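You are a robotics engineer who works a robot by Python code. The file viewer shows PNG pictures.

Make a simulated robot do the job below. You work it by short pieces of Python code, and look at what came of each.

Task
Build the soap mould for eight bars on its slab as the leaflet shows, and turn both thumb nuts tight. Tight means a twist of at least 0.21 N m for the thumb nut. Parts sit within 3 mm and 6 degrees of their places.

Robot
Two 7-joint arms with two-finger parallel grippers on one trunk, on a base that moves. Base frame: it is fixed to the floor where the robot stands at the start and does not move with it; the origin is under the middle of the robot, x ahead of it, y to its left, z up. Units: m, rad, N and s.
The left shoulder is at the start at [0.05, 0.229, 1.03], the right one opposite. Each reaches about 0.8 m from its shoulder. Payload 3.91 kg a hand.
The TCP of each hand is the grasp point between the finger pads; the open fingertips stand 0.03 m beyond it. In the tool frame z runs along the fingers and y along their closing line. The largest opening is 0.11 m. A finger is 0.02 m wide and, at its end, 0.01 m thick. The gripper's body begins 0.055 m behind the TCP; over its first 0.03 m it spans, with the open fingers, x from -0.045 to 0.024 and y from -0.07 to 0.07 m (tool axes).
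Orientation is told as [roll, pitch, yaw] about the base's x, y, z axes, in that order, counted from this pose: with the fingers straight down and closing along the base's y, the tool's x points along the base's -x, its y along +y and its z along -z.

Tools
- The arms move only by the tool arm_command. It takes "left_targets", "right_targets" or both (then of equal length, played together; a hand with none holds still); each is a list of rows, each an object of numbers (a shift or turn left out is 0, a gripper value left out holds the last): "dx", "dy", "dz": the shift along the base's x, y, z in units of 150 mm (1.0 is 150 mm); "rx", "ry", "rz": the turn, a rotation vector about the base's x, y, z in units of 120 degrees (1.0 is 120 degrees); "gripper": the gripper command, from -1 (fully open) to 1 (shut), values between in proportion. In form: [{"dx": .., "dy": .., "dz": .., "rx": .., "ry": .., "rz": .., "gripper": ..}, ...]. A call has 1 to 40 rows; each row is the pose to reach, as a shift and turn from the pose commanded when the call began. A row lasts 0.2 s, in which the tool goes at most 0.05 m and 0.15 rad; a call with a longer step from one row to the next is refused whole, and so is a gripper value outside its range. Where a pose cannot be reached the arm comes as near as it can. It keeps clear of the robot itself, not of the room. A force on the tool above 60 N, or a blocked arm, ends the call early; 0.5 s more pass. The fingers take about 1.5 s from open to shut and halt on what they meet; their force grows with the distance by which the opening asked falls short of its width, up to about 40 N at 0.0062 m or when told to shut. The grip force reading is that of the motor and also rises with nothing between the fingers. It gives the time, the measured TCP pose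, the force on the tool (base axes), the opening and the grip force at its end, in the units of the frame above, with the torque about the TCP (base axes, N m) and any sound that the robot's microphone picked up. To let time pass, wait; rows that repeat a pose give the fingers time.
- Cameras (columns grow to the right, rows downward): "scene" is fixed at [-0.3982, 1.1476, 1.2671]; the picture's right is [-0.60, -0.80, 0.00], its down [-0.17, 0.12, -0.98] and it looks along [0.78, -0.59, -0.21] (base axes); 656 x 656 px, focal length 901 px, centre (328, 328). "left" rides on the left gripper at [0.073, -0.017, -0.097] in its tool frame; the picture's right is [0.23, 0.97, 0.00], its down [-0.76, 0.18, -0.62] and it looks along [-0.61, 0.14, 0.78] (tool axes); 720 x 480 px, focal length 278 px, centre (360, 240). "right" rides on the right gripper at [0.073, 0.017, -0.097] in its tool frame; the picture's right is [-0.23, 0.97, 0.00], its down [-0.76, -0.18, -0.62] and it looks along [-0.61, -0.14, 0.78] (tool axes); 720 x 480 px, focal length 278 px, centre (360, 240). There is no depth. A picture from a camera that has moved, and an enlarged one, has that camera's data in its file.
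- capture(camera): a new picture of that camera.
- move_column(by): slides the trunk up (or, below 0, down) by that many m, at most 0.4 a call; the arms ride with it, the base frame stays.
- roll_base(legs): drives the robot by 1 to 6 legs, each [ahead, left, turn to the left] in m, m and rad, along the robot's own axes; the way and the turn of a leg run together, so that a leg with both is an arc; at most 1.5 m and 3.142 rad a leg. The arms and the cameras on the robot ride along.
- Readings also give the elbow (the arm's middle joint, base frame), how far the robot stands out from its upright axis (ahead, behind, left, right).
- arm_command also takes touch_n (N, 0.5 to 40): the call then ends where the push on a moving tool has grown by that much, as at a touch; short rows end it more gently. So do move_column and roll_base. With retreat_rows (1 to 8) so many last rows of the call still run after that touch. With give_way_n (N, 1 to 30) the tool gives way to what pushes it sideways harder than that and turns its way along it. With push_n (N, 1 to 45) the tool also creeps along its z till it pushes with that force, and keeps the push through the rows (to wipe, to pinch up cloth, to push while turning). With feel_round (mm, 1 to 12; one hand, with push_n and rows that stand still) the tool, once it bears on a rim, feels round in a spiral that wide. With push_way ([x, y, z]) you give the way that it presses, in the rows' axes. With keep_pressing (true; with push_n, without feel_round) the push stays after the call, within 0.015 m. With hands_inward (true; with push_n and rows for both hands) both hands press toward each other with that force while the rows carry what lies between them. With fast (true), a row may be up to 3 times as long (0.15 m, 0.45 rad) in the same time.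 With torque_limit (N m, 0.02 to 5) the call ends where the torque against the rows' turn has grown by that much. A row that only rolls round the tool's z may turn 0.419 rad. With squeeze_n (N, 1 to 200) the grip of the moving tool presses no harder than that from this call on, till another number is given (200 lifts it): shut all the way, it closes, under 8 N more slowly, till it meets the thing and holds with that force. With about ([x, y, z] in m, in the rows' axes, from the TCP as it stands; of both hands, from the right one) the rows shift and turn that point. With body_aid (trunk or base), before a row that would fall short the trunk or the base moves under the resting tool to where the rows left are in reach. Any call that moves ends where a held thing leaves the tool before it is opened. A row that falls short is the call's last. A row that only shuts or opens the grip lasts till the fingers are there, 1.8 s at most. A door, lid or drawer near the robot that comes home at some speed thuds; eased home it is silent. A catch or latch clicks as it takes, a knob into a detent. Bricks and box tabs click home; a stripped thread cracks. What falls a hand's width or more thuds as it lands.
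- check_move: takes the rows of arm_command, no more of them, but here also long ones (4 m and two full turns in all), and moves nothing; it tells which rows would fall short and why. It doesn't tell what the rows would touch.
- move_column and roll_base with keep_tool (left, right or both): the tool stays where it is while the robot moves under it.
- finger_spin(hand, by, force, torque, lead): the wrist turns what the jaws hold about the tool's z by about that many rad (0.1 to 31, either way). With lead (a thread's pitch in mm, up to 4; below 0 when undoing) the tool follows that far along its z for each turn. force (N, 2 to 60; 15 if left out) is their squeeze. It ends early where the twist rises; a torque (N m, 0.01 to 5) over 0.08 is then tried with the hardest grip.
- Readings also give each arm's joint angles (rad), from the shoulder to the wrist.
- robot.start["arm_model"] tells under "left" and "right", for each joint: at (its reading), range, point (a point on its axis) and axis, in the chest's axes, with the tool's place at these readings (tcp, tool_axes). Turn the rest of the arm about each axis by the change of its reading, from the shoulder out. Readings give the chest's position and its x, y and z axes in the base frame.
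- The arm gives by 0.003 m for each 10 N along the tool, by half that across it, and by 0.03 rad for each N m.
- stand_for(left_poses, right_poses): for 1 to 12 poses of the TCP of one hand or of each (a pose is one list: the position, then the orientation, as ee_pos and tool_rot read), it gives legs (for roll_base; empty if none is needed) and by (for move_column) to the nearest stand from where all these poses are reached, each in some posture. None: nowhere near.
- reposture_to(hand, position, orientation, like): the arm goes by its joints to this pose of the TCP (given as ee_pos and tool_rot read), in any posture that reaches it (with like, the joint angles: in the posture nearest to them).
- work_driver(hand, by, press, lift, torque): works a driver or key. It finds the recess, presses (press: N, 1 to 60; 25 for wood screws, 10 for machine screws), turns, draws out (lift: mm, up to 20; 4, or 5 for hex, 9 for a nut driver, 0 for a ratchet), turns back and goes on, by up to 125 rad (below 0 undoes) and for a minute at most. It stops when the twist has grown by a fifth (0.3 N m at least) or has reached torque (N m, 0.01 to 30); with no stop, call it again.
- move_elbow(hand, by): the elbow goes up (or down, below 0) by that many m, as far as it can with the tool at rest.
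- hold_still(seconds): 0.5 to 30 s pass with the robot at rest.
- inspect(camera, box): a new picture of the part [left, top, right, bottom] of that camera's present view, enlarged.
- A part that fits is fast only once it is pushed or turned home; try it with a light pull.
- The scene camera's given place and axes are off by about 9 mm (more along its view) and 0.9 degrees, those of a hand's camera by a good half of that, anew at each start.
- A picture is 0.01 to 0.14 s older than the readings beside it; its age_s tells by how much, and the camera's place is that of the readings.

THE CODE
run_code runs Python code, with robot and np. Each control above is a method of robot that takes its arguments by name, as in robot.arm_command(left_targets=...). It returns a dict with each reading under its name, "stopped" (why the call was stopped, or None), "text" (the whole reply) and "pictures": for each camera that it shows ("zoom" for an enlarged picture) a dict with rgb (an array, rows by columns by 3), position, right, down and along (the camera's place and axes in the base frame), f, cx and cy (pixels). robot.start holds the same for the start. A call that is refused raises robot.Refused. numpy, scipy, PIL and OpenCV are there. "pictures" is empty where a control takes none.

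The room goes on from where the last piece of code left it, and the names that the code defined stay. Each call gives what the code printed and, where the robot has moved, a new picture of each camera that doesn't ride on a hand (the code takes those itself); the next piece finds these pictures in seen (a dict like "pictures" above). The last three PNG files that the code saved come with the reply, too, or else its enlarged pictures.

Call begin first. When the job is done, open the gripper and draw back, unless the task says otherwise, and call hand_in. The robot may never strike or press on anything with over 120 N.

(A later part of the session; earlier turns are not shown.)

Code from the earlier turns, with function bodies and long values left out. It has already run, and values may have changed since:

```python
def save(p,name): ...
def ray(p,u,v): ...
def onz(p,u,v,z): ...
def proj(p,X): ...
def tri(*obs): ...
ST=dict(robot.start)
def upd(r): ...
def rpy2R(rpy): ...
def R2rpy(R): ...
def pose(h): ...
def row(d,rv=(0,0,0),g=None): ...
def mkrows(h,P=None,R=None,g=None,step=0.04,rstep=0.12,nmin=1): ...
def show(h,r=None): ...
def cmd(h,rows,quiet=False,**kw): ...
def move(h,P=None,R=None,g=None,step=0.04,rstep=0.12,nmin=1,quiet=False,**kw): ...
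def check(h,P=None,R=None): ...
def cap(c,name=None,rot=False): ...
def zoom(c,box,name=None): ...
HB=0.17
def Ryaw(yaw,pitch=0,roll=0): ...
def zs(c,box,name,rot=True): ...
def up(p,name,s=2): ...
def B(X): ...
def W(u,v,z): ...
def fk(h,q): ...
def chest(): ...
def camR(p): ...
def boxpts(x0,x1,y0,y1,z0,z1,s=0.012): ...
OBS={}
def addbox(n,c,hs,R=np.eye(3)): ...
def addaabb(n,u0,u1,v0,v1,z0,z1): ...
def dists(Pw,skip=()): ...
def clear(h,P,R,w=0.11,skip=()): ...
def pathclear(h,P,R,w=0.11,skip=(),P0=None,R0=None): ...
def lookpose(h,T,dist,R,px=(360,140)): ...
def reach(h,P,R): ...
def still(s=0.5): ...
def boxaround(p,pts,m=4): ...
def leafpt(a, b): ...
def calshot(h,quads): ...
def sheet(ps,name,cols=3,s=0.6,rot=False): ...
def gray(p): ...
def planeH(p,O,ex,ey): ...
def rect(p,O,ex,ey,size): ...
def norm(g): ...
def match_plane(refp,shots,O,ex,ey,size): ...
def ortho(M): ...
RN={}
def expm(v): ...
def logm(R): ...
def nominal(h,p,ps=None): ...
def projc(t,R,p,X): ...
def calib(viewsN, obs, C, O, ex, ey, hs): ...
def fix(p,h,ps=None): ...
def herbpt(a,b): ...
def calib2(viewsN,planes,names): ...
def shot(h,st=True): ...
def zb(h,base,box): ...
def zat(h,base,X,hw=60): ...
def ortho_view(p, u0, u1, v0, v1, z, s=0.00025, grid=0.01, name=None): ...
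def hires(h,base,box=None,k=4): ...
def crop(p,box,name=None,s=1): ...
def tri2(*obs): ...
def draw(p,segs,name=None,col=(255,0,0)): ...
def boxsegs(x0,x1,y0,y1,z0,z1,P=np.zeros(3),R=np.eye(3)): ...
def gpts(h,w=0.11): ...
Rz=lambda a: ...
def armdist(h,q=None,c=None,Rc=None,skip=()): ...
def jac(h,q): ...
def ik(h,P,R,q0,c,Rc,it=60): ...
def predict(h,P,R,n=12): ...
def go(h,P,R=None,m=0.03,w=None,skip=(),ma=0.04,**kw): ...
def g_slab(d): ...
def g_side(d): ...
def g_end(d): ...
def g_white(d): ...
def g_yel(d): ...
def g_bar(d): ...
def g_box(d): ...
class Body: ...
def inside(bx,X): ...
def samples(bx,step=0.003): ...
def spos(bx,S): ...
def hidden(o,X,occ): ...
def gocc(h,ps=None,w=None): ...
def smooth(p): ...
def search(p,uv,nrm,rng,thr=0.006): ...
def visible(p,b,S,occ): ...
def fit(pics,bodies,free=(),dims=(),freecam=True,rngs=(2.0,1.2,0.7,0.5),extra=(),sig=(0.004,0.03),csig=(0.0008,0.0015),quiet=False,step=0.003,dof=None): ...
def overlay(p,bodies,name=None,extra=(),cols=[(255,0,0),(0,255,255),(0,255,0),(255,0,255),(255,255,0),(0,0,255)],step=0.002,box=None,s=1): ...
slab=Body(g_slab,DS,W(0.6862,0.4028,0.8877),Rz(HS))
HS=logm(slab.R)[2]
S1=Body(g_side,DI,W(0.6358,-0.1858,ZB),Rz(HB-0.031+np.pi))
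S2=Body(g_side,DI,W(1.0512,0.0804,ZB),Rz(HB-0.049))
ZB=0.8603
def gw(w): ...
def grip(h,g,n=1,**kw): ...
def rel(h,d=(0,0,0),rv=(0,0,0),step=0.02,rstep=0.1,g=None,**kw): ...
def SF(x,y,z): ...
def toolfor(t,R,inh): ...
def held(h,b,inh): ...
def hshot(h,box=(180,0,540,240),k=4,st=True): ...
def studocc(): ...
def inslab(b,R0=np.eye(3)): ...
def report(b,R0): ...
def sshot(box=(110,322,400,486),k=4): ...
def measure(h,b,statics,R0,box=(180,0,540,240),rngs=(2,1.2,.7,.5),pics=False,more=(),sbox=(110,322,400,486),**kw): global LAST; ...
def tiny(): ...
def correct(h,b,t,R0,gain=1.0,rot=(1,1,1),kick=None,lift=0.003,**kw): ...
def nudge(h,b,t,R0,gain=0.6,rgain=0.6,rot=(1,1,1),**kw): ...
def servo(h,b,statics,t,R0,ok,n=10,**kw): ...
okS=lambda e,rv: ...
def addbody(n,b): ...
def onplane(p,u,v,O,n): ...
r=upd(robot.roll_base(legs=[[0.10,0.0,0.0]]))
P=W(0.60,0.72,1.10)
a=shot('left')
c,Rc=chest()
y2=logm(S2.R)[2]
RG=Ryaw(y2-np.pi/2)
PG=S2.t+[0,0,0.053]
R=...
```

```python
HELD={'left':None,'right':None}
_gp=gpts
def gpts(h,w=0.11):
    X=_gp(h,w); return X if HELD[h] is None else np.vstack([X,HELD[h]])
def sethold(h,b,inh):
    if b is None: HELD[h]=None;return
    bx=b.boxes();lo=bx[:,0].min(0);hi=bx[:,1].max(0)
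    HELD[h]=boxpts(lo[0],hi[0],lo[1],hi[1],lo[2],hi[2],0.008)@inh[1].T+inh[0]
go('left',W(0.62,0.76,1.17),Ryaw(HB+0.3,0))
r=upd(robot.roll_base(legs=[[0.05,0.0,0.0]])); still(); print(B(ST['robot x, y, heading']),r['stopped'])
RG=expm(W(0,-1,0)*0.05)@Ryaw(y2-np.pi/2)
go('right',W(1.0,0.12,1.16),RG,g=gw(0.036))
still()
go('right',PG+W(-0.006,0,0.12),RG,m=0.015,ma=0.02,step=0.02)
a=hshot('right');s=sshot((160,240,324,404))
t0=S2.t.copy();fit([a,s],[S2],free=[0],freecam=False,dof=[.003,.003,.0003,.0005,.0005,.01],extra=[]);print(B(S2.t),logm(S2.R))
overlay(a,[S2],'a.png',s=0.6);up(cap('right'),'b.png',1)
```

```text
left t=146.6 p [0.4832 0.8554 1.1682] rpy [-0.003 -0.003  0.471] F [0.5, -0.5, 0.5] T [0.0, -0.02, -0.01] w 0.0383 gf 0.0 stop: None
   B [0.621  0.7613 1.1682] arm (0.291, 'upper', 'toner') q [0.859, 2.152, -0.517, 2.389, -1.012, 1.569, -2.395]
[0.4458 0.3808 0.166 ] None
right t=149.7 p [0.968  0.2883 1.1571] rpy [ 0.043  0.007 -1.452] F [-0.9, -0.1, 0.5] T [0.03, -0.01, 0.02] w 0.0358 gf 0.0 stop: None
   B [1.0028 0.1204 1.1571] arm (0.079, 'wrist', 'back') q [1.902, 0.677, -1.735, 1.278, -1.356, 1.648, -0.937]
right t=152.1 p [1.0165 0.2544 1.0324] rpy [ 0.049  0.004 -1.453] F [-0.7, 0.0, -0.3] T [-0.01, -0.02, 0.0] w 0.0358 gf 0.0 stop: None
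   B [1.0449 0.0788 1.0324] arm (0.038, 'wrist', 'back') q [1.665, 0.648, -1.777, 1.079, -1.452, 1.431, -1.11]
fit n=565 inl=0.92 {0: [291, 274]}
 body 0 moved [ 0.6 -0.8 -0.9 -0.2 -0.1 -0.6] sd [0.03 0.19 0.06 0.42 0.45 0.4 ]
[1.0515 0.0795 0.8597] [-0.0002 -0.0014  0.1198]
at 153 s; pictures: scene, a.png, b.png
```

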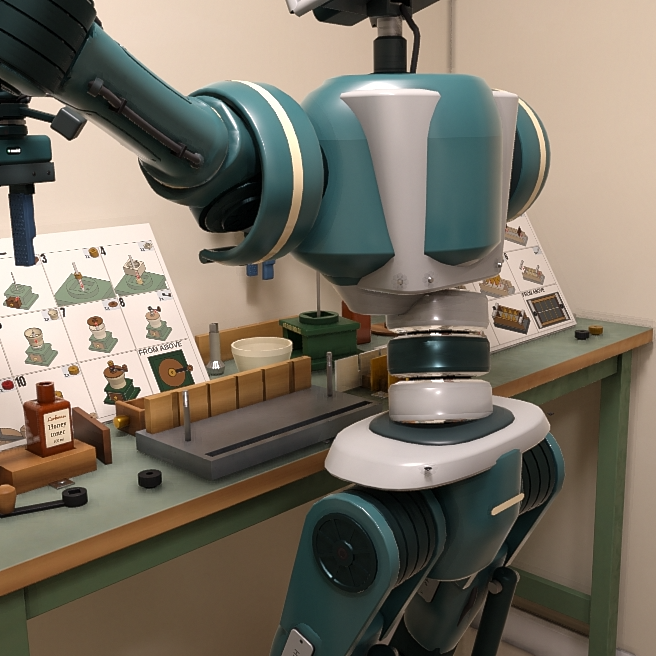

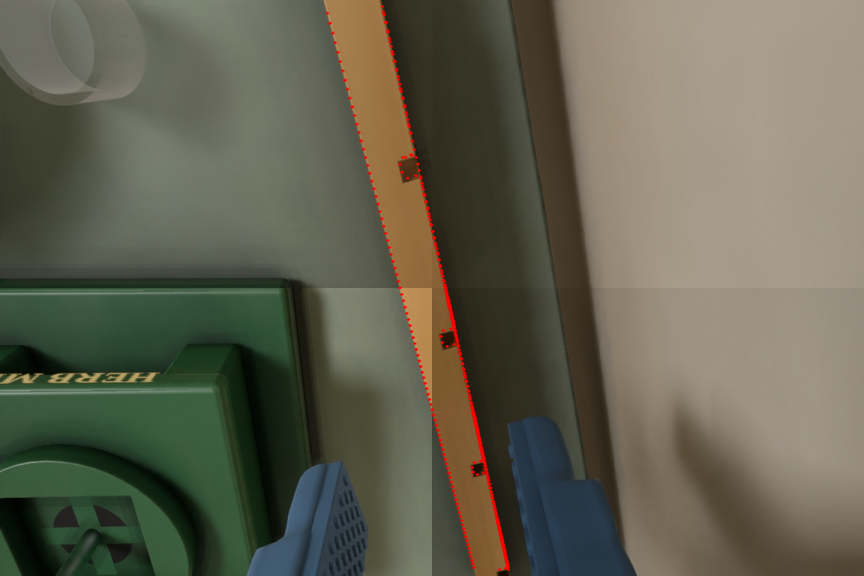

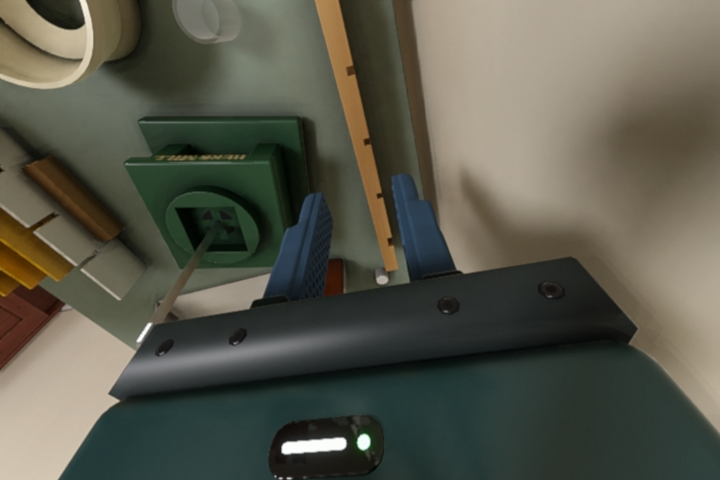

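```python
S2.t[2]=ZB;S2.R=Rz(0.12);PG=S2.t+[0,0,0.053]
print(predict('right',PG,RG))
r=move('right',PG+W(-0.002,0,0.04),RG,step=0.01,touch_n=5);print(armdist('right'))
if r['stopped'] is None:
    still();r=move('right',PG+W(-0.001,0,0),RG,step=0.01,touch_n=5);print(armdist('right'),B(pose('right')[0]))
if r['stopped'] is None:
    grip('right',1,n=2);still();P,R=pose('right');print(R.T@(S2.t-P))
    rel('right',W(-0.001,0,0.02),step=0.005)
up(cap('right'),'b.png',1)
```

```text
((0.031, 'wrist', 'back'), True, array([ 1.4503,  0.5589, -1.8072,  0.9198, -1.4872,  1.2234, -1.1662]))
right t=156.4 p [1.02   0.2585 0.9563] rpy [ 0.049  0.002 -1.444] F [0.2, 0.0, -0.3] T [0.0, 0.0, 0.01] w 0.0358 gf 0.1 stop: None
(0.034, 'wrist', 'back')
right t=159.2 p [1.0219 0.2552 0.912 ] rpy [ 0.048  0.003 -1.452] F [-0.2, -0.4, 0.5] T [0.0, -0.04, -0.01] w 0.0358 gf 0.1 stop: None
(0.033, 'wrist', 'back') [1.0503 0.0786 0.912 ]
right t=160.2 p [1.0216 0.2552 0.9125] rpy [ 0.053  0.    -1.45 ] F [0.3, 0.8, 0.5] T [-0.02, -0.01, 0.0] w 0.0135 gf 39.8 stop: None
[ 0.0009 -0.0013  0.0522]
right t=162.0 p [1.0189 0.2542 0.9339] rpy [ 0.052  0.001 -1.451] F [-0.3, -0.3, -1.4] T [-0.02, -0.04, 0.0] w 0.0135 gf 39.9 stop: None
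at 162 s; pictures: scene, b.png
```

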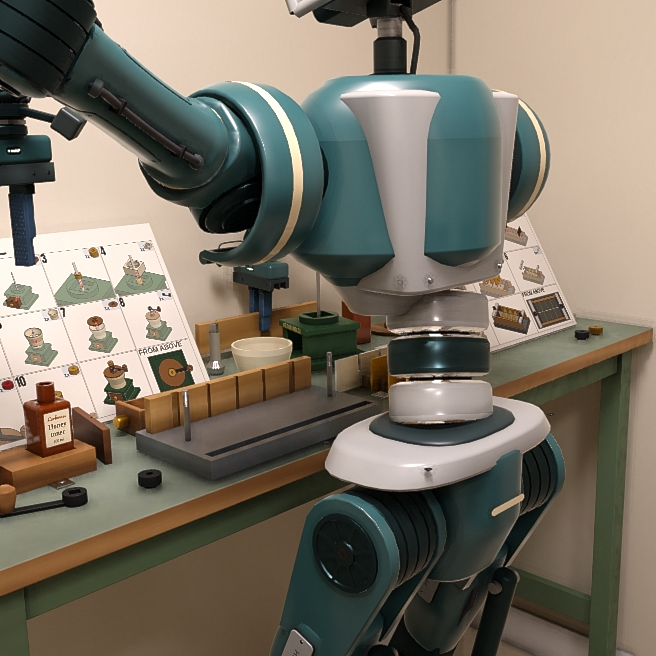

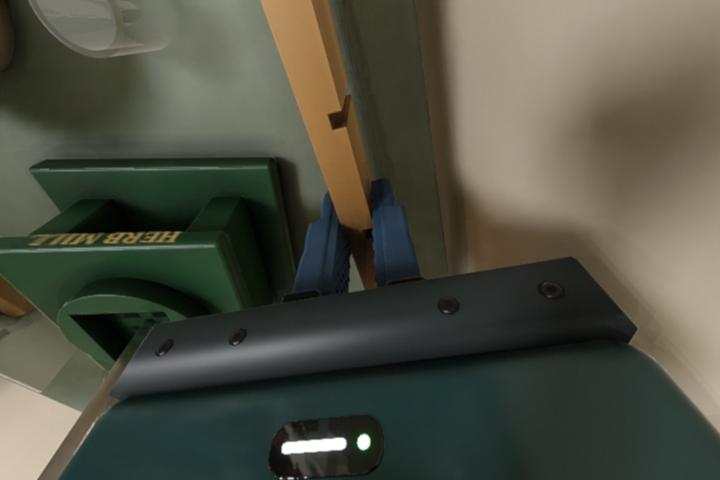

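```python
OBS.pop('S2')
INH=(np.array([0.0009,0,0.0522]),np.array([[0,1.,0],[1,0,0],[0,0,-1]]))
P,R=pose('right');print(R@INH[1]);sethold('right',S2,INH)
go('right',W(1.035,0.08,1.10),m=0.008,ma=0.02,step=0.02)
go('right',W(1.0,0.11,1.22),m=0.015,ma=0.02,step=0.03)
go('right',W(0.80,0.25,1.21),Ryaw(HS-np.pi/2),m=0.02)
r=upd(robot.roll_base(legs=[[-0.19,0.0,0.0]])); still(); print(B(ST['robot x, y, heading']),r['stopped'])
TR=slab.R
P,R=toolfor(SF(-0.062,0,0.10),TR,INH)
go('right',P,R,m=0.02)
still()
P,R=toolfor(SF(-0.062,0,0.010),TR,INH)
go('right',P,R,m=0.005,step=0.02)
still();held('right',S2,INH)
measure('right',S2,[slab,S1],np.eye(3),rngs=(3,2,1.2,.7,.5))
overlay(LAST[0],[slab,S1,S2],'a.png',extra=studocc());overlay(LAST[1],[slab,S1,S2],'b.png',extra=studocc(),s=0.6);
```

```text
[[ 0.9915 -0.1195 -0.0515]
 [ 0.1193  0.9928 -0.0072]
 [ 0.052   0.001   0.9986]]
right t=164.2 p [1.0084 0.2553 1.0987] rpy [ 0.052  0.001 -1.451] F [-1.6, -0.6, -2.0] T [0.01, -0.01, -0.02] w 0.0135 gf 40.3 stop: None
   B [1.0371 0.081  1.0987] arm (0.046, 'wrist', 'back') q [1.785, 0.665, -1.758, 1.115, -1.419, 1.55, -1.091]
right t=165.7 p [0.9657 0.2764 1.2179] rpy [ 0.052  0.001 -1.451] F [0.2, 0.6, -0.9] T [-0.01, -0.03, -0.03] w 0.0135 gf 39.8 stop: None
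   B [0.9985 0.109  1.2179] arm (0.084, 'wrist', 'back') q [2.002, 0.656, -1.712, 1.196, -1.326, 1.766, -0.986]
right t=167.5 p [0.7482 0.3816 1.2118] rpy [-0.004  0.001 -1.415] F [-0.3, 0.4, -2.1] T [0.0, 0.02, 0.02] w 0.0135 gf 40.3 stop: None
   B [0.802  0.2495 1.2118] arm (0.203, 'elbow', 'soapleaf') q [2.119, 0.693, -1.606, 1.991, -1.051, 1.686, -0.244]
[0.2587 0.3844 0.166 ] None
right t=172.1 p [0.5481 0.5018 1.0418] rpy [-0.002  0.002 -1.418] F [0.4, -0.1, -1.0] T [-0.02, 0.01, -0.01] w 0.0135 gf 39.8 stop: None
   B [0.6251 0.4018 1.0418] arm (0.261, 'fore', 'studR') q [1.81, 0.202, -1.803, 1.833, -1.386, 1.335, 0.024]
right t=174.1 p [0.5476 0.5044 0.9494] rpy [ 0.004 -0.002 -1.415] F [0.5, -0.3, -1.3] T [0.01, 0.05, -0.02] w 0.0135 gf 39.7 stop: None
   B [0.625  0.4045 0.9494] arm (0.184, 'fore', 'studR') q [1.662, 0.143, -1.955, 1.78, -1.562, 1.192, 0.061]
fit n=1275 inl=0.94 {0: [8, 576], 1: [0, 256], 2: [106, 329]}
 body 2 moved [ 0.9  0.3 -0.4  0.5 -6.5  0.5] sd [0.19 0.21 0.09 0.56 1.79 0.89]
 cams [[0.6, -0.9, -0.7, 0.9, -0.1, 1.4], [0.1, -0.2, 0.0, -0.2, 0.1, 0.5]]
in slab: t(mm) [-60.02   1.53   9.27] rv(mrad) [ -3.5 -10.5   1.1]
at 175 s; pictures: scene, a.png, b.png
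```

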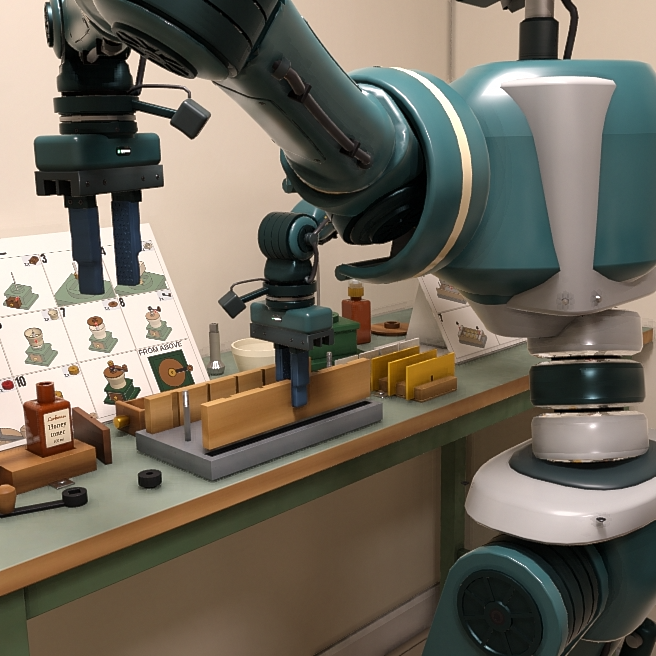

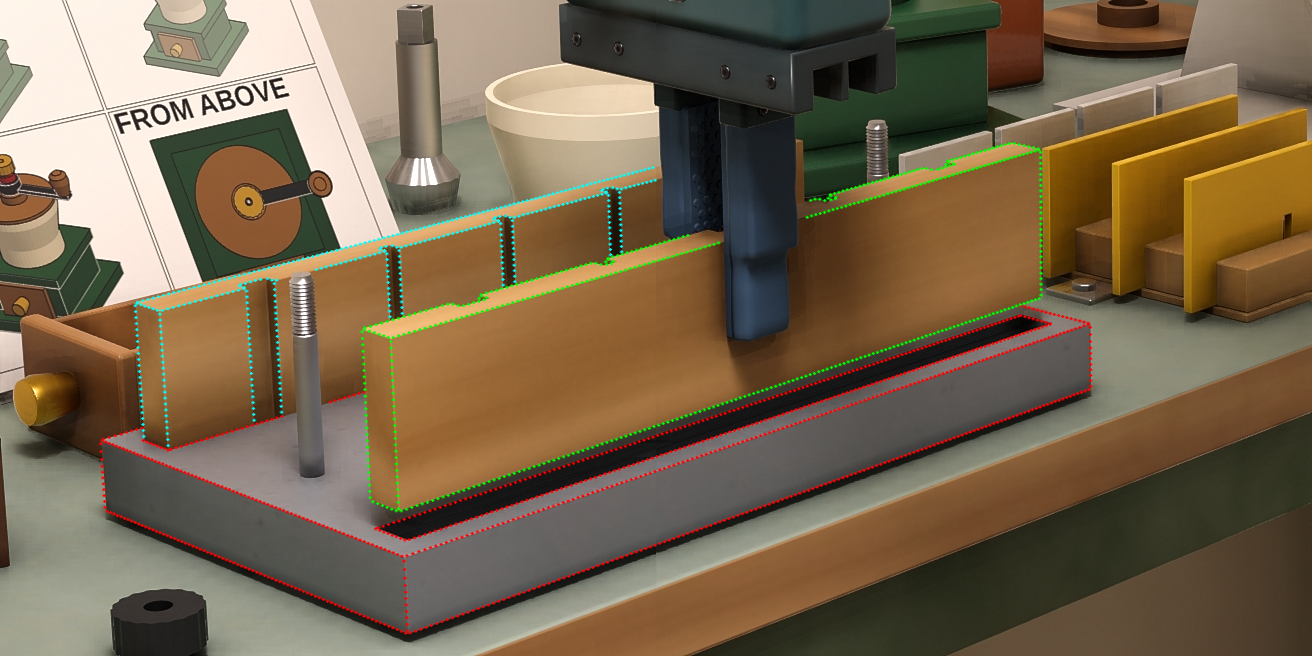

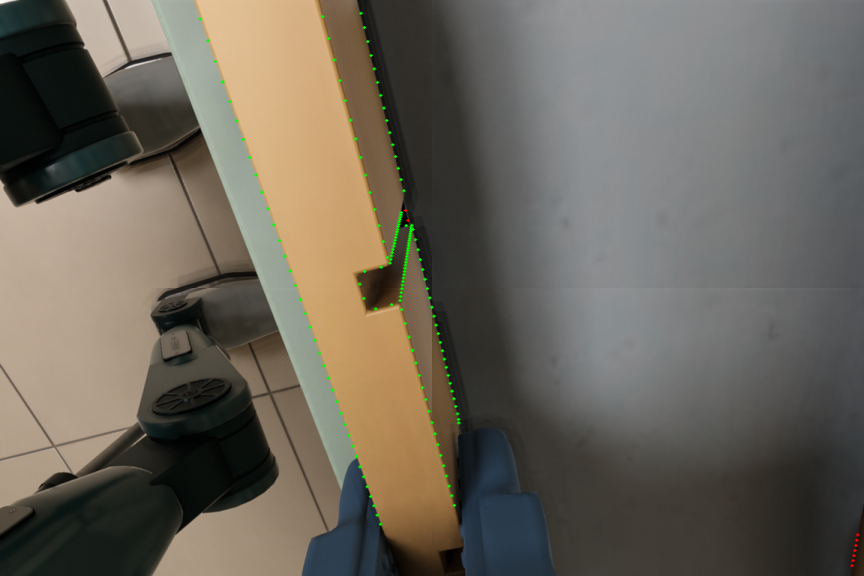

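```python
BX=(300,0,660,240)
I3=np.eye(3)
nudge('right',S2,(-0.062,0.0002,0.003),I3,gain=1,rgain=0.7)
measure('right',S2,[slab,S1],I3,box=BX)
okS=lambda e,rv: abs(e[0])+abs(rv[2])*0.145<0.00062 and abs(e[1])<0.0006 and e[2]<0.004
for i in range(8):
    t,rv=inslab(S2,I3)
    if okS(t-np.array([-0.062,0,0]),rv): break
    nudge('right',S2,(-0.062,0.0002,0.002),I3,gain=0.6,rgain=0.5 if abs(rv[2])>0.003 else 0)
    measure('right',S2,[slab,S1],I3,box=BX,quiet=True)
r=rel('right',[0,0,-0.014],step=0.001,touch_n=4)
held('right',S2,INH)
measure('right',S2,[slab,S1],I3,quiet=True,rngs=(3,2,1,.6),box=BX)
overlay(LAST[0],[slab,S1,S2],'a.png',extra=studocc());
```

```text
fit n=1363 inl=0.96 {0: [71, 477], 1: [112, 275], 2: [98, 330]}
 body 2 moved [-0.8 -0.9 -0.3 -2.6  3.   0.8] sd [0.08 0.11 0.06 0.54 1.59 0.8 ]
 cams [[-0.5, -0.7, -1.0, 1.2, 1.3, 2.2], [0.0, -0.2, 0.0, -0.1, 0.1, 0.3]]
in slab: t(mm) [-62.78  -0.69   2.73] rv(mrad) [-3.6 -0.2  1.1]
in slab: t(mm) [-62.73  -0.63   2.8 ] rv(mrad) [-3.7 -0.5  0.8]
in slab: t(mm) [-61.54  -0.18   1.5 ] rv(mrad) [ -8.4  -5.8 -10.1]
in slab: t(mm) [-62.05  -0.74   1.5 ] rv(mrad) [-2.4 -7.7 -2.1]
in slab: t(mm) [-62.76  -0.18   2.27] rv(mrad) [-2.1 -0.5 -1.4]
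in slab: t(mm) [-62.95   0.05   2.35] rv(mrad) [-1.9 -0.6 -1.4]
in slab: t(mm) [-62.86   0.01   1.83] rv(mrad) [-2.1 -1.4 -1.6]
in slab: t(mm) [-61.68  -0.37   2.53] rv(mrad) [-4.3 -3.6 -7.2]
in slab: t(mm) [-61.98   0.68   2.24] rv(mrad) [ -6.6  -6.1 -12.3]
right t=185.6 p [0.5483 0.505  0.9395] rpy [-0.015 -0.001 -1.409] F [-0.5, 0.6, 0.5] T [-0.11, -0.03, 0.02] w 0.0135 gf 40.2 stop: stopped in row 4 (right hand): the force on the tool changed by as much as was asked; the commanded pose now lies on the row's line, as far along as the tool got
in slab: t(mm) [-60.67   2.21   0.51] rv(mrad) [-0.9  3.7  9.2]
at 186 s; pictures: scene, a.png
```

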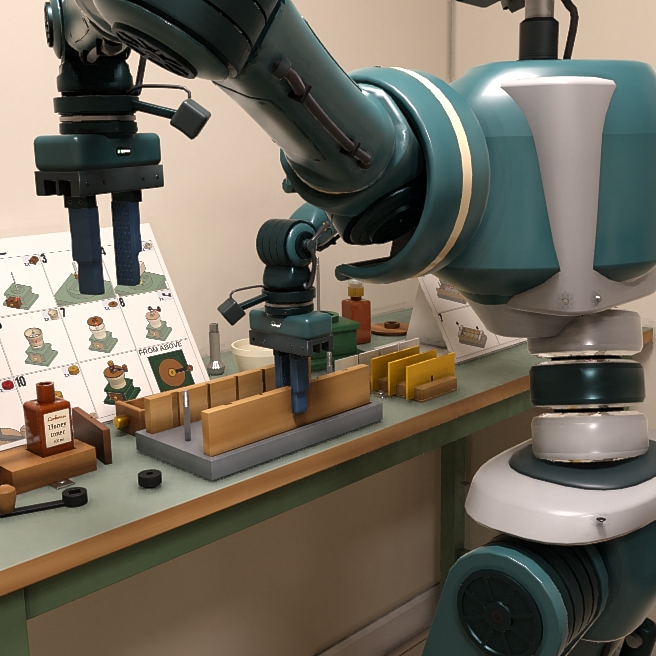

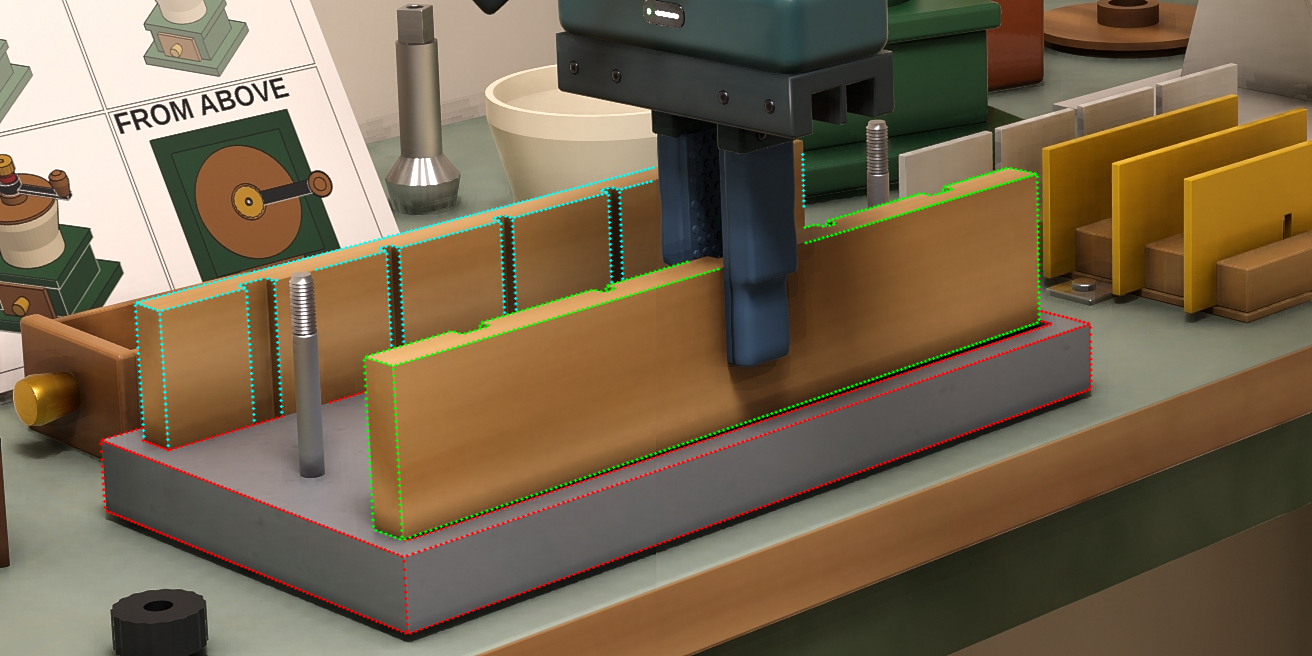

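```python
Rx=lambda a:expm([a,0,0]);Ry=lambda a:expm([0,a,0])
rel('right',[0,0,0.006],step=0.003,quiet=True);S2.t=S2.t+[0,0,0.006]
RT=Rx(-0.03)
nudge('right',S2,(-0.062,-0.003,0.0065),RT,gain=1,rgain=0.9)
def ends(b): return [np.round(slab.R.T@(b.t+b.R@np.array([0,s*b.d['l'],0])-slab.t)*1000,2) for s in(1,-1)]
for i in range(6):
    measure('right',S2,[slab,S1],RT,box=BX,quiet=True,rngs=(3,2,1.2,.7,.5));e=ends(S2);print(e)
    ex=e[0][0]+62
    if abs(ex)<0.4: break
    rel('right',slab.R@np.array([-ex*0.7e-3,0,(1.2-e[0][2])*0.5e-3]),quiet=True)
if abs(ex)<0.4:
    r=rel('right',[0,0,-(e[0][2]+4)/1000],step=0.001,touch_n=3)
    held('right',S2,INH);measure('right',S2,[slab,S1],RT,box=BX,quiet=True,rngs=(3,2,1.2,.7,.5));print(ends(S2))
overlay(LAST[0],[slab,S1,S2],'a.png',extra=studocc());
```

```text
in slab: t(mm) [-61.41  -2.12   7.47] rv(mrad) [11.1  0.8 -0.4]
[array([-61.35, 142.36,   4.74]), array([ -61.46, -146.6 ,   10.2 ])]
in slab: t(mm) [-61.98  -3.04   4.91] rv(mrad) [11.6  2.7  0.5]
[array([-62.07, 141.44,   2.25]), array([ -61.9 , -147.52,    7.57])]
right t=190.8 p [0.5488 0.4997 0.939 ] rpy [-0.009 -0.018 -1.416] F [0.3, 0.0, -2.0] T [0.04, 0.03, 0.01] w 0.0135 gf 40.2 stop: None
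in slab: t(mm) [-61.21  -4.33  -0.91] rv(mrad) [11.2  0.5  0.3]
[array([-61.26, 140.15,  -3.63]), array([ -61.17, -148.81,    1.81])]
at 191 s; pictures: scene, a.png
```

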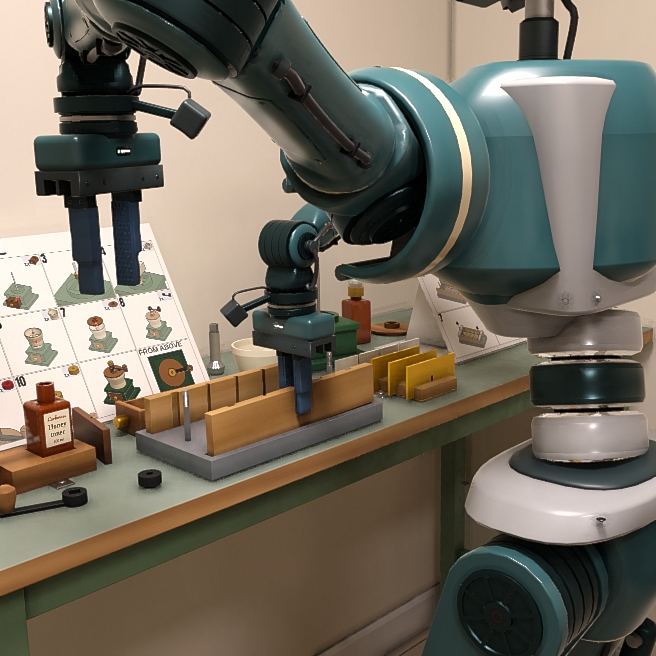

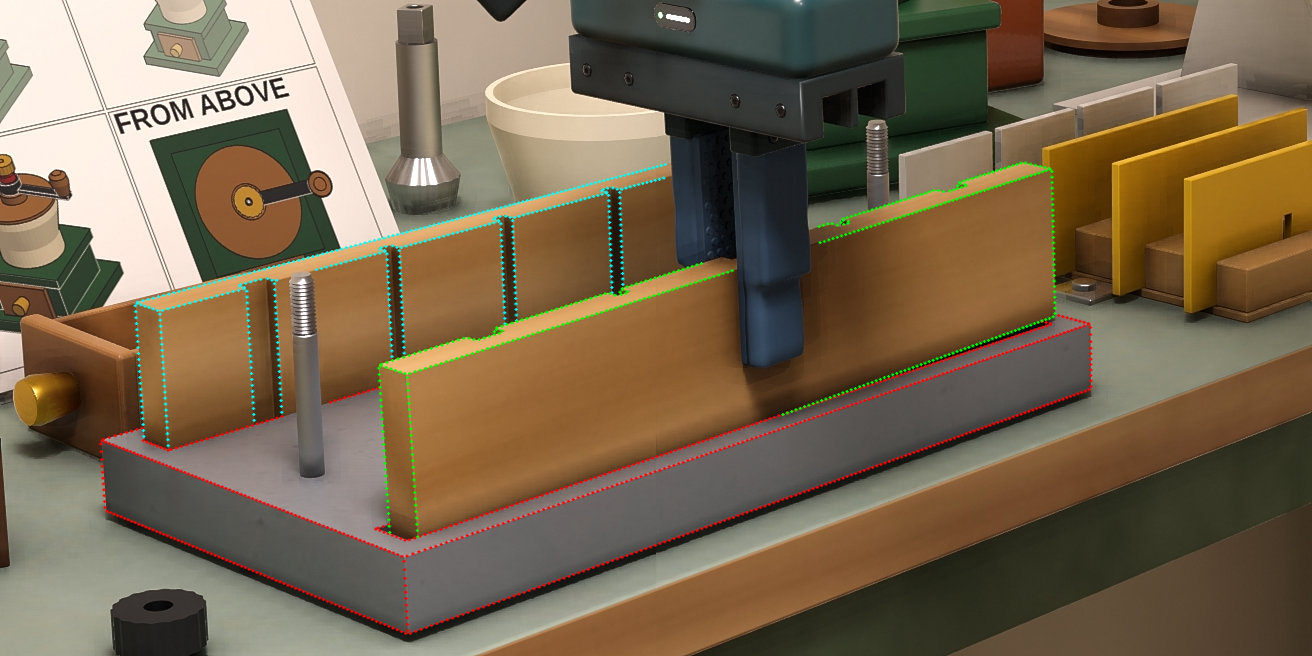

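```python
r=rel('right',slab.R@np.array([-0.0005,0.0048,0]),step=0.001,touch_n=3)
held('right',S2,INH);measure('right',S2,[slab,S1],RT,box=BX,quiet=True,rngs=(3,2,1.2,.7,.5));e=ends(S2);print(e)
if e[1][1]>-145.3:
    r=rel('right',[0,0,-0.004],step=0.001,touch_n=4)
    held('right',S2,INH);measure('right',S2,[slab,S1],I3,box=BX,quiet=True,rngs=(3,2,1.2,.7,.5));e=ends(S2);print(e)
tiny()
```

```text
right t=192.7 p [0.5467 0.5045 0.9387] rpy [-0.009 -0.018 -1.418] F [1.7, -0.5, -2.3] T [0.06, -0.1, 0.0] w 0.0135 gf 39.5 stop: None
in slab: t(mm) [-62.47   0.48  -1.06] rv(mrad) [10.4  1.1 -1. ]
[array([-62.33, 144.95,  -3.89]), array([ -62.61, -144.  ,    1.78])]
right t=194.3 p [0.5466 0.5046 0.9389] rpy [-0.008 -0.02  -1.419] F [2.5, -1.3, -1.4] T [-0.06, -0.11, 0.0] w 0.0135 gf 39.9 stop: stopped in row 3 (right hand): the force on the tool changed by as much as was asked; the commanded pose now lies on the row's line, as far along as the tool got
in slab: t(mm) [-62.47   0.45  -0.81] rv(mrad) [-21.2   0.6  -0.6]
[array([-62.38, 144.93,  -3.87]), array([ -62.55, -144.02,    2.25])]
at 195 s; pictures: scene, z.png
```

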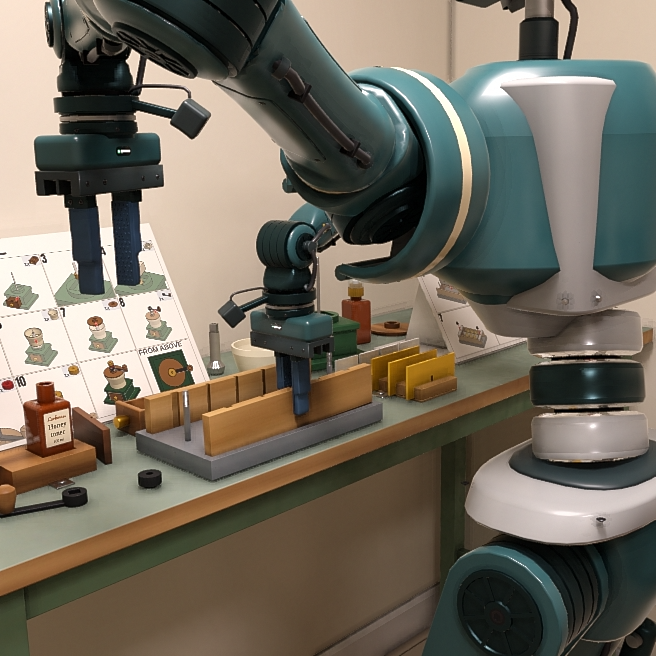

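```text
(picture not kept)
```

```python
r=rel('right',slab.R@np.array([0.0006,0,0.0003]),step=0.001)
still();show('right')
r=rel('right',[0,0,-0.004],step=0.001,touch_n=5)
held('right',S2,INH);measure('right',S2,[slab,S1],I3,box=BX,quiet=True,rngs=(3,2,1.2,.7,.5));e=ends(S2);print(e)
tiny()
```

```text
right t=195.1 p [0.5467 0.5047 0.9391] rpy [-0.01  -0.021 -1.419] F [1.7, -2.6, -1.1] T [-0.09, -0.06, 0.02] w 0.0135 gf 39.7 stop: None
right t=195.6 p [0.5473 0.5044 0.9398] rpy [-0.008 -0.023 -1.418] F [1.2, -3.6, -1.6] T [-0.1, -0.05, 0.02] w 0.0135 gf 40.3 stop: None
right t=197.0 p [0.5468 0.5048 0.9367] rpy [-0.008 -0.019 -1.417] F [0.5, 0.5, -1.5] T [-0.05, 0.0, -0.04] w 0.0135 gf 40.4 stop: stopped in row 4 (right hand): the force on the tool changed by as much as was asked; the commanded pose now lies on the row's line, as far along as the tool got
in slab: t(mm) [-61.62  -0.27  -1.75] rv(mrad) [-20.3   5.2  -1.4]
[array([-61.42, 144.21,  -4.68]), array([ -61.82, -144.74,    1.18])]
at 197 s; pictures: scene, z.png
```

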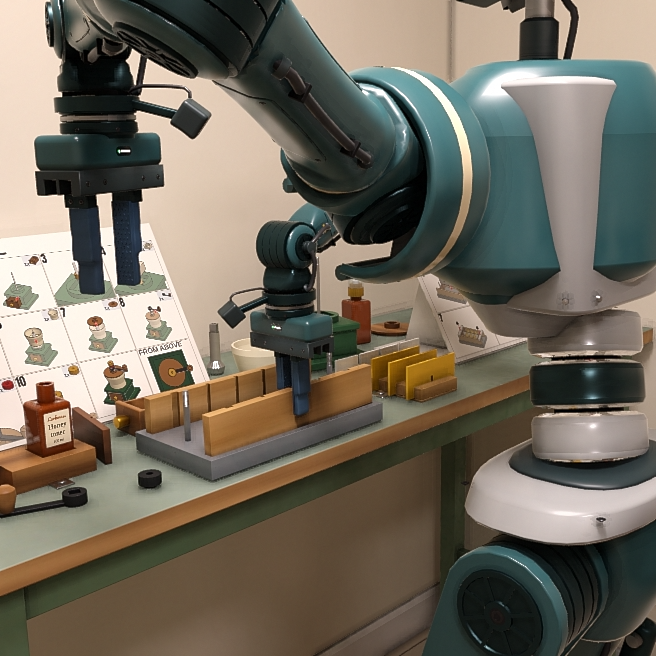

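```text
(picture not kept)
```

```python
rv=slab.R@np.array([0.018,0,0]);P,R=pose('right')
d=S2.t+[0,0,-0.003]-(P+expm(rv)@(S2.t-P))+slab.R@np.array([0,0.0003,0])
r=cmd('right',[row(d*s,rv*s) for s in np.linspace(0.2,1,5)],touch_n=7)
held('right',S2,INH);measure('right',S2,[slab,S1],I3,box=BX,quiet=True,rngs=(3,2,1.2,.7,.5));e=ends(S2);print(e)
if max(e[0][2],e[1][2])<-1:
    r=rel('right',[0,0,-0.008],step=0.001,touch_n=10)
    held('right',S2,INH);measure('right',S2,[slab,S1],I3,box=BX,quiet=True,rngs=(3,2,1.2,.7,.5));e=ends(S2);print(e)
overlay(LAST[0],[slab,S1,S2],'a.png',extra=studocc());
```

```text
right t=198.9 p [0.5477 0.5034 0.9336] rpy [-0.008 -0.001 -1.415] F [0.5, -2.3, -1.2] T [-0.07, -0.02, 0.02] w 0.0135 gf 39.8 stop: None
in slab: t(mm) [-61.52   0.31  -4.89] rv(mrad) [-3.   0.7  2.6]
[array([-61.9 , 144.82,  -5.33]), array([ -61.14, -144.19,   -4.46])]
right t=201.6 p [0.5482 0.5037 0.9316] rpy [-0.006  0.    -1.413] F [0.2, -3.9, 1.4] T [0.01, 0.03, 0.06] w 0.0135 gf 40.3 stop: stopped in row 8 (right hand): the force on the tool changed by as much as was asked; the commanded pose now lies on the row's line, as far along as the tool got
in slab: t(mm) [-61.63   0.22  -7.66] rv(mrad) [-1.2 -3.6  1.9]
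[array([-61.9 , 144.73,  -7.83]), array([ -61.36, -144.28,   -7.49])]
at 202 s; pictures: scene, a.png
```

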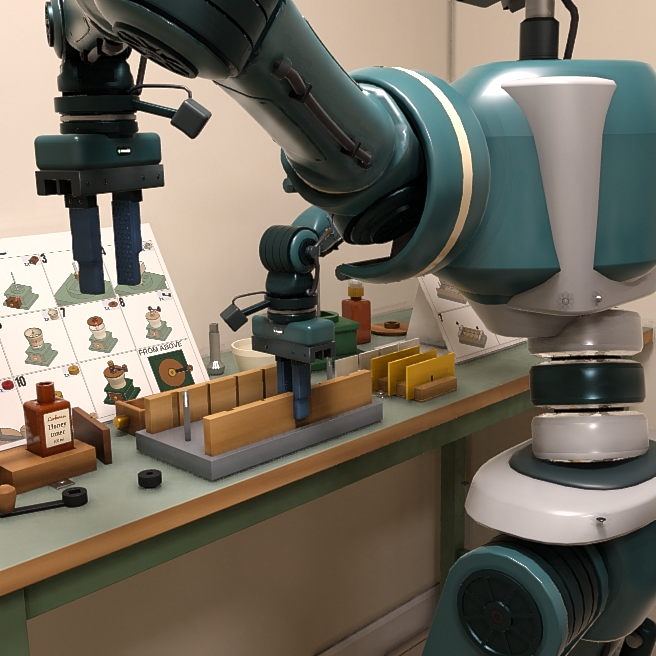

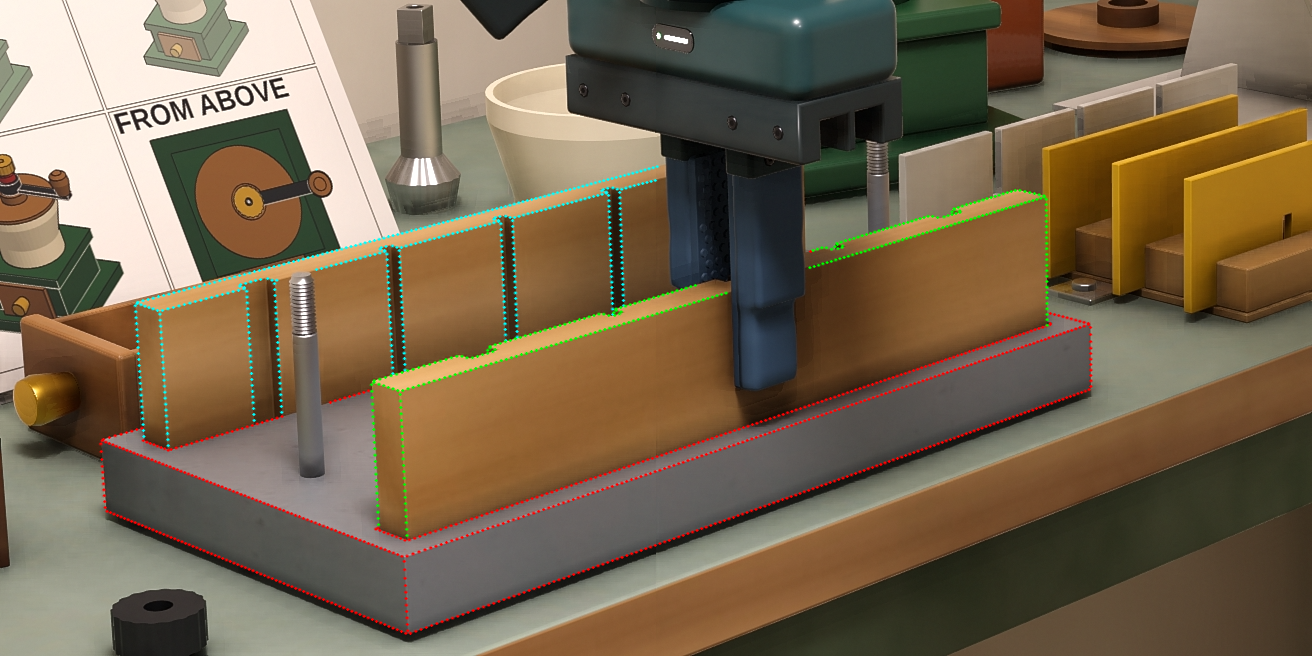

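```python
r=rel('right',slab.R@np.array([-0.0010,-0.0003,0.0002]),step=0.0005,touch_n=3)
still();show('right')
grip('right',gw(0.034),n=2)
rel('right',[0,0,0.08],step=0.02);sethold('right',None,None);addbody('S2',S2)
go('right',SF(0.045,0.0,0.17),Ryaw(HS+0.15,0.2),g=-1)
a=hshot('right',(90,0,630,240));s=sshot()
fit([s,a],[slab,S1,S2],free=[1,2],extra=studocc());report(S1,Rz(np.pi));report(S2,I3)
overlay(a,[slab,S1,S2],'a.png',extra=studocc(),s=0.7);
```

```text
right t=203.5 p [0.5477 0.5038 0.932 ] rpy [-0.004 -0.004 -1.417] F [0.8, -4.6, 0.6] T [0.02, 0.03, 0.0] w 0.0135 gf 39.9 stop: stopped in row 3 (right hand): the force on the tool changed by as much as was asked; the commanded pose now lies on the row's line, as far along as the tool got
right t=204.0 p [0.5478 0.5037 0.9317] rpy [-0.004 -0.002 -1.417] F [0.9, -4.3, 0.2] T [0.0, -0.03, -0.02] w 0.0135 gf 40.3 stop: None
right t=205.4 p [0.5477 0.5038 0.9317] rpy [-0.006  0.    -1.418] F [0.5, 0.2, 0.6] T [0.02, -0.01, 0.01] w 0.0337 gf 0.0 stop: None
right t=206.7 p [0.546  0.5058 1.0113] rpy [-0.006  0.    -1.418] F [-0.5, 0.3, 0.3] T [-0.01, 0.03, -0.02] w 0.0337 gf 0.0 stop: None
right t=210.1 p [0.6526 0.5165 1.0582] rpy [0.002 0.201 0.304] F [-1.0, 0.7, 0.2] T [-0.02, -0.01, 0.0] w 0.1099 gf 0.1 stop: None
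   B [0.7306 0.3986 1.0582] arm (0.242, 'wrist', 'herbleaf') q [1.66, 0.087, -1.658, 1.204, -1.293, 1.641, -2.166]
fit n=2063 inl=0.93 {0: [249, 472], 1: [318, 392], 2: [377, 255]}
 body 1 moved [-0.2  0.1  0.   0.7  0.4 -1.4] sd [0.09 0.09 0.07 0.57 1.84 0.45]
 body 2 moved [-0.8  0.3  0.1  0.7 -1.1 -1.1] sd [0.05 0.08 0.05 0.49 1.22 0.36]
 cams [[0.6, 0.3, -0.7, -1.4, -0.7, 2.2], [-0.0, -0.2, -0.0, -0.1, 0.1, 0.4]]
in slab: t(mm) [61.85  0.61 -7.71] rv(mrad) [-0.7 -0.9 -2.3]
in slab: t(mm) [-62.42   0.53  -7.58] rv(mrad) [-0.4 -4.7  0.8]
at 211 s; pictures: scene, a.png
```

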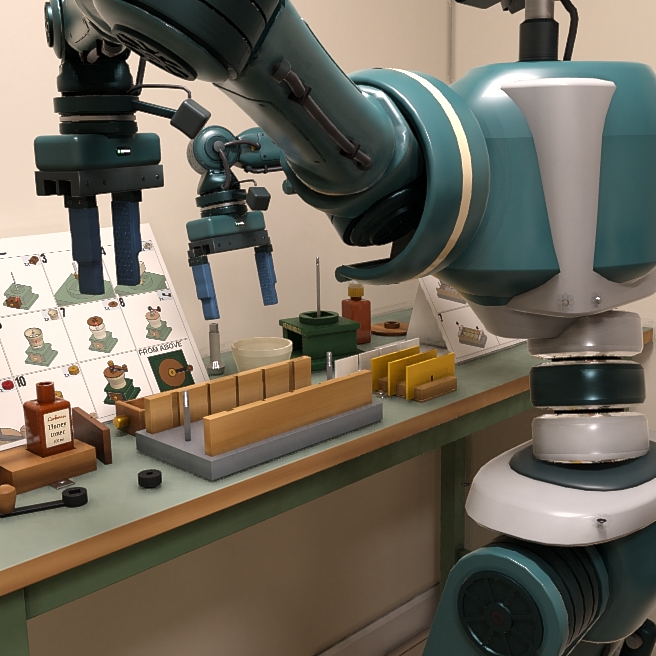

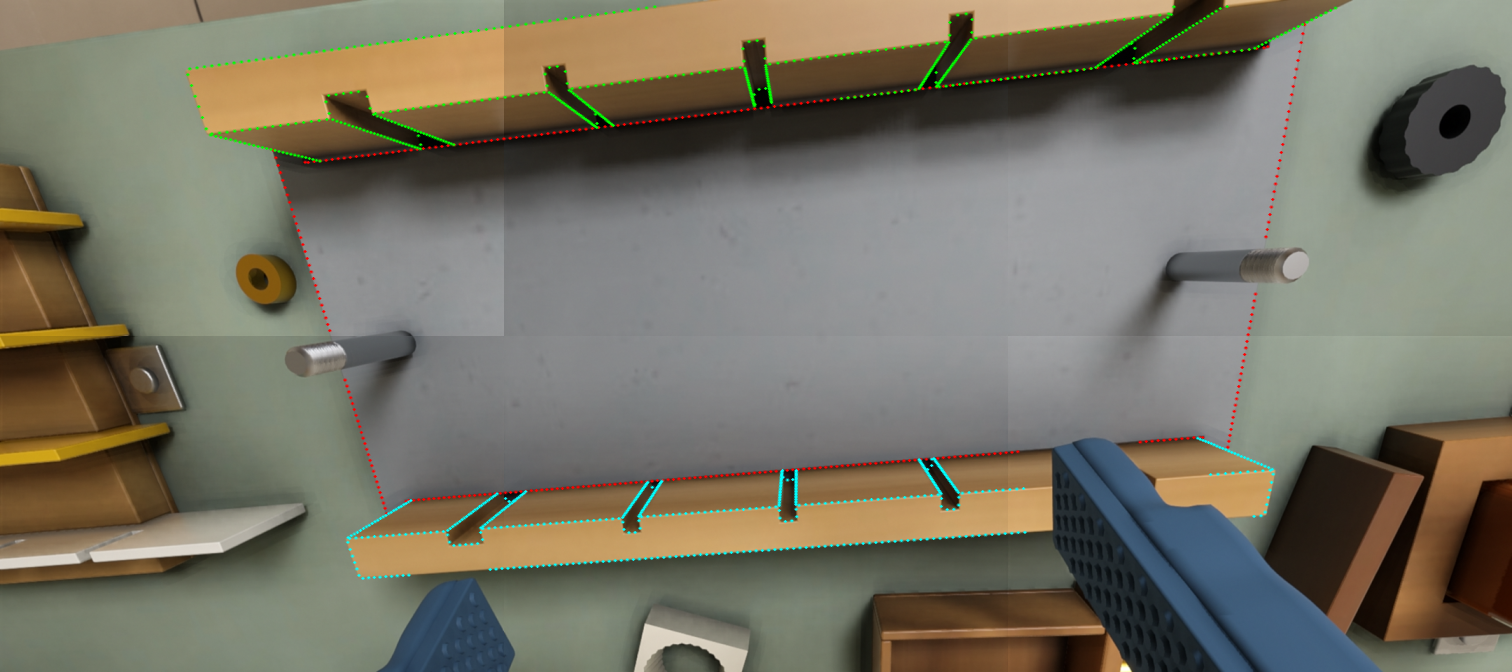

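```python
addbody('S1',S1);addbody('S2',S2)
go('right',W(0.62,0.12,1.10),Ryaw(HS-0.3,0))
R=Ryaw(HB-0.1,0.0);P=W(0.80,0.605,1.09)
go('left',P,R,g=-1)
a=hshot('left',(180,0,540,240));s=sshot((0,350,164,514));E1a,E1s=a,s
save(a,'a.png');save(s,'b.png');print(B(a['position']))
```

```text
right t=212.7 p [0.5911 0.2268 1.101 ] rpy [ 0.006 -0.001 -0.141] F [0.1, -0.2, 0.0] T [0.01, 0.01, -0.01] w 0.1099 gf 0.1 stop: None
   B [0.6209 0.1235 1.101 ] arm (0.291, 'wrist', 'soapleaf') q [1.841, 1.154, -1.66, 2.176, -1.391, 1.634, -1.808]
left t=215.5 p [0.6862 0.73   1.0885] rpy [-0.004  0.003  0.069] F [-0.1, 0.4, 0.3] T [-0.02, -0.01, 0.01] w 0.1101 gf 0.0 stop: None
   B [0.7998 0.6034 1.0885] arm (0.205, 'wrist', 'toner') q [-1.115, 2.559, 0.983, 1.389, -1.126, 1.344, -2.597]
[0.7286 0.5898 1.1846]
at 216 s; pictures: scene, a.png, b.png
```

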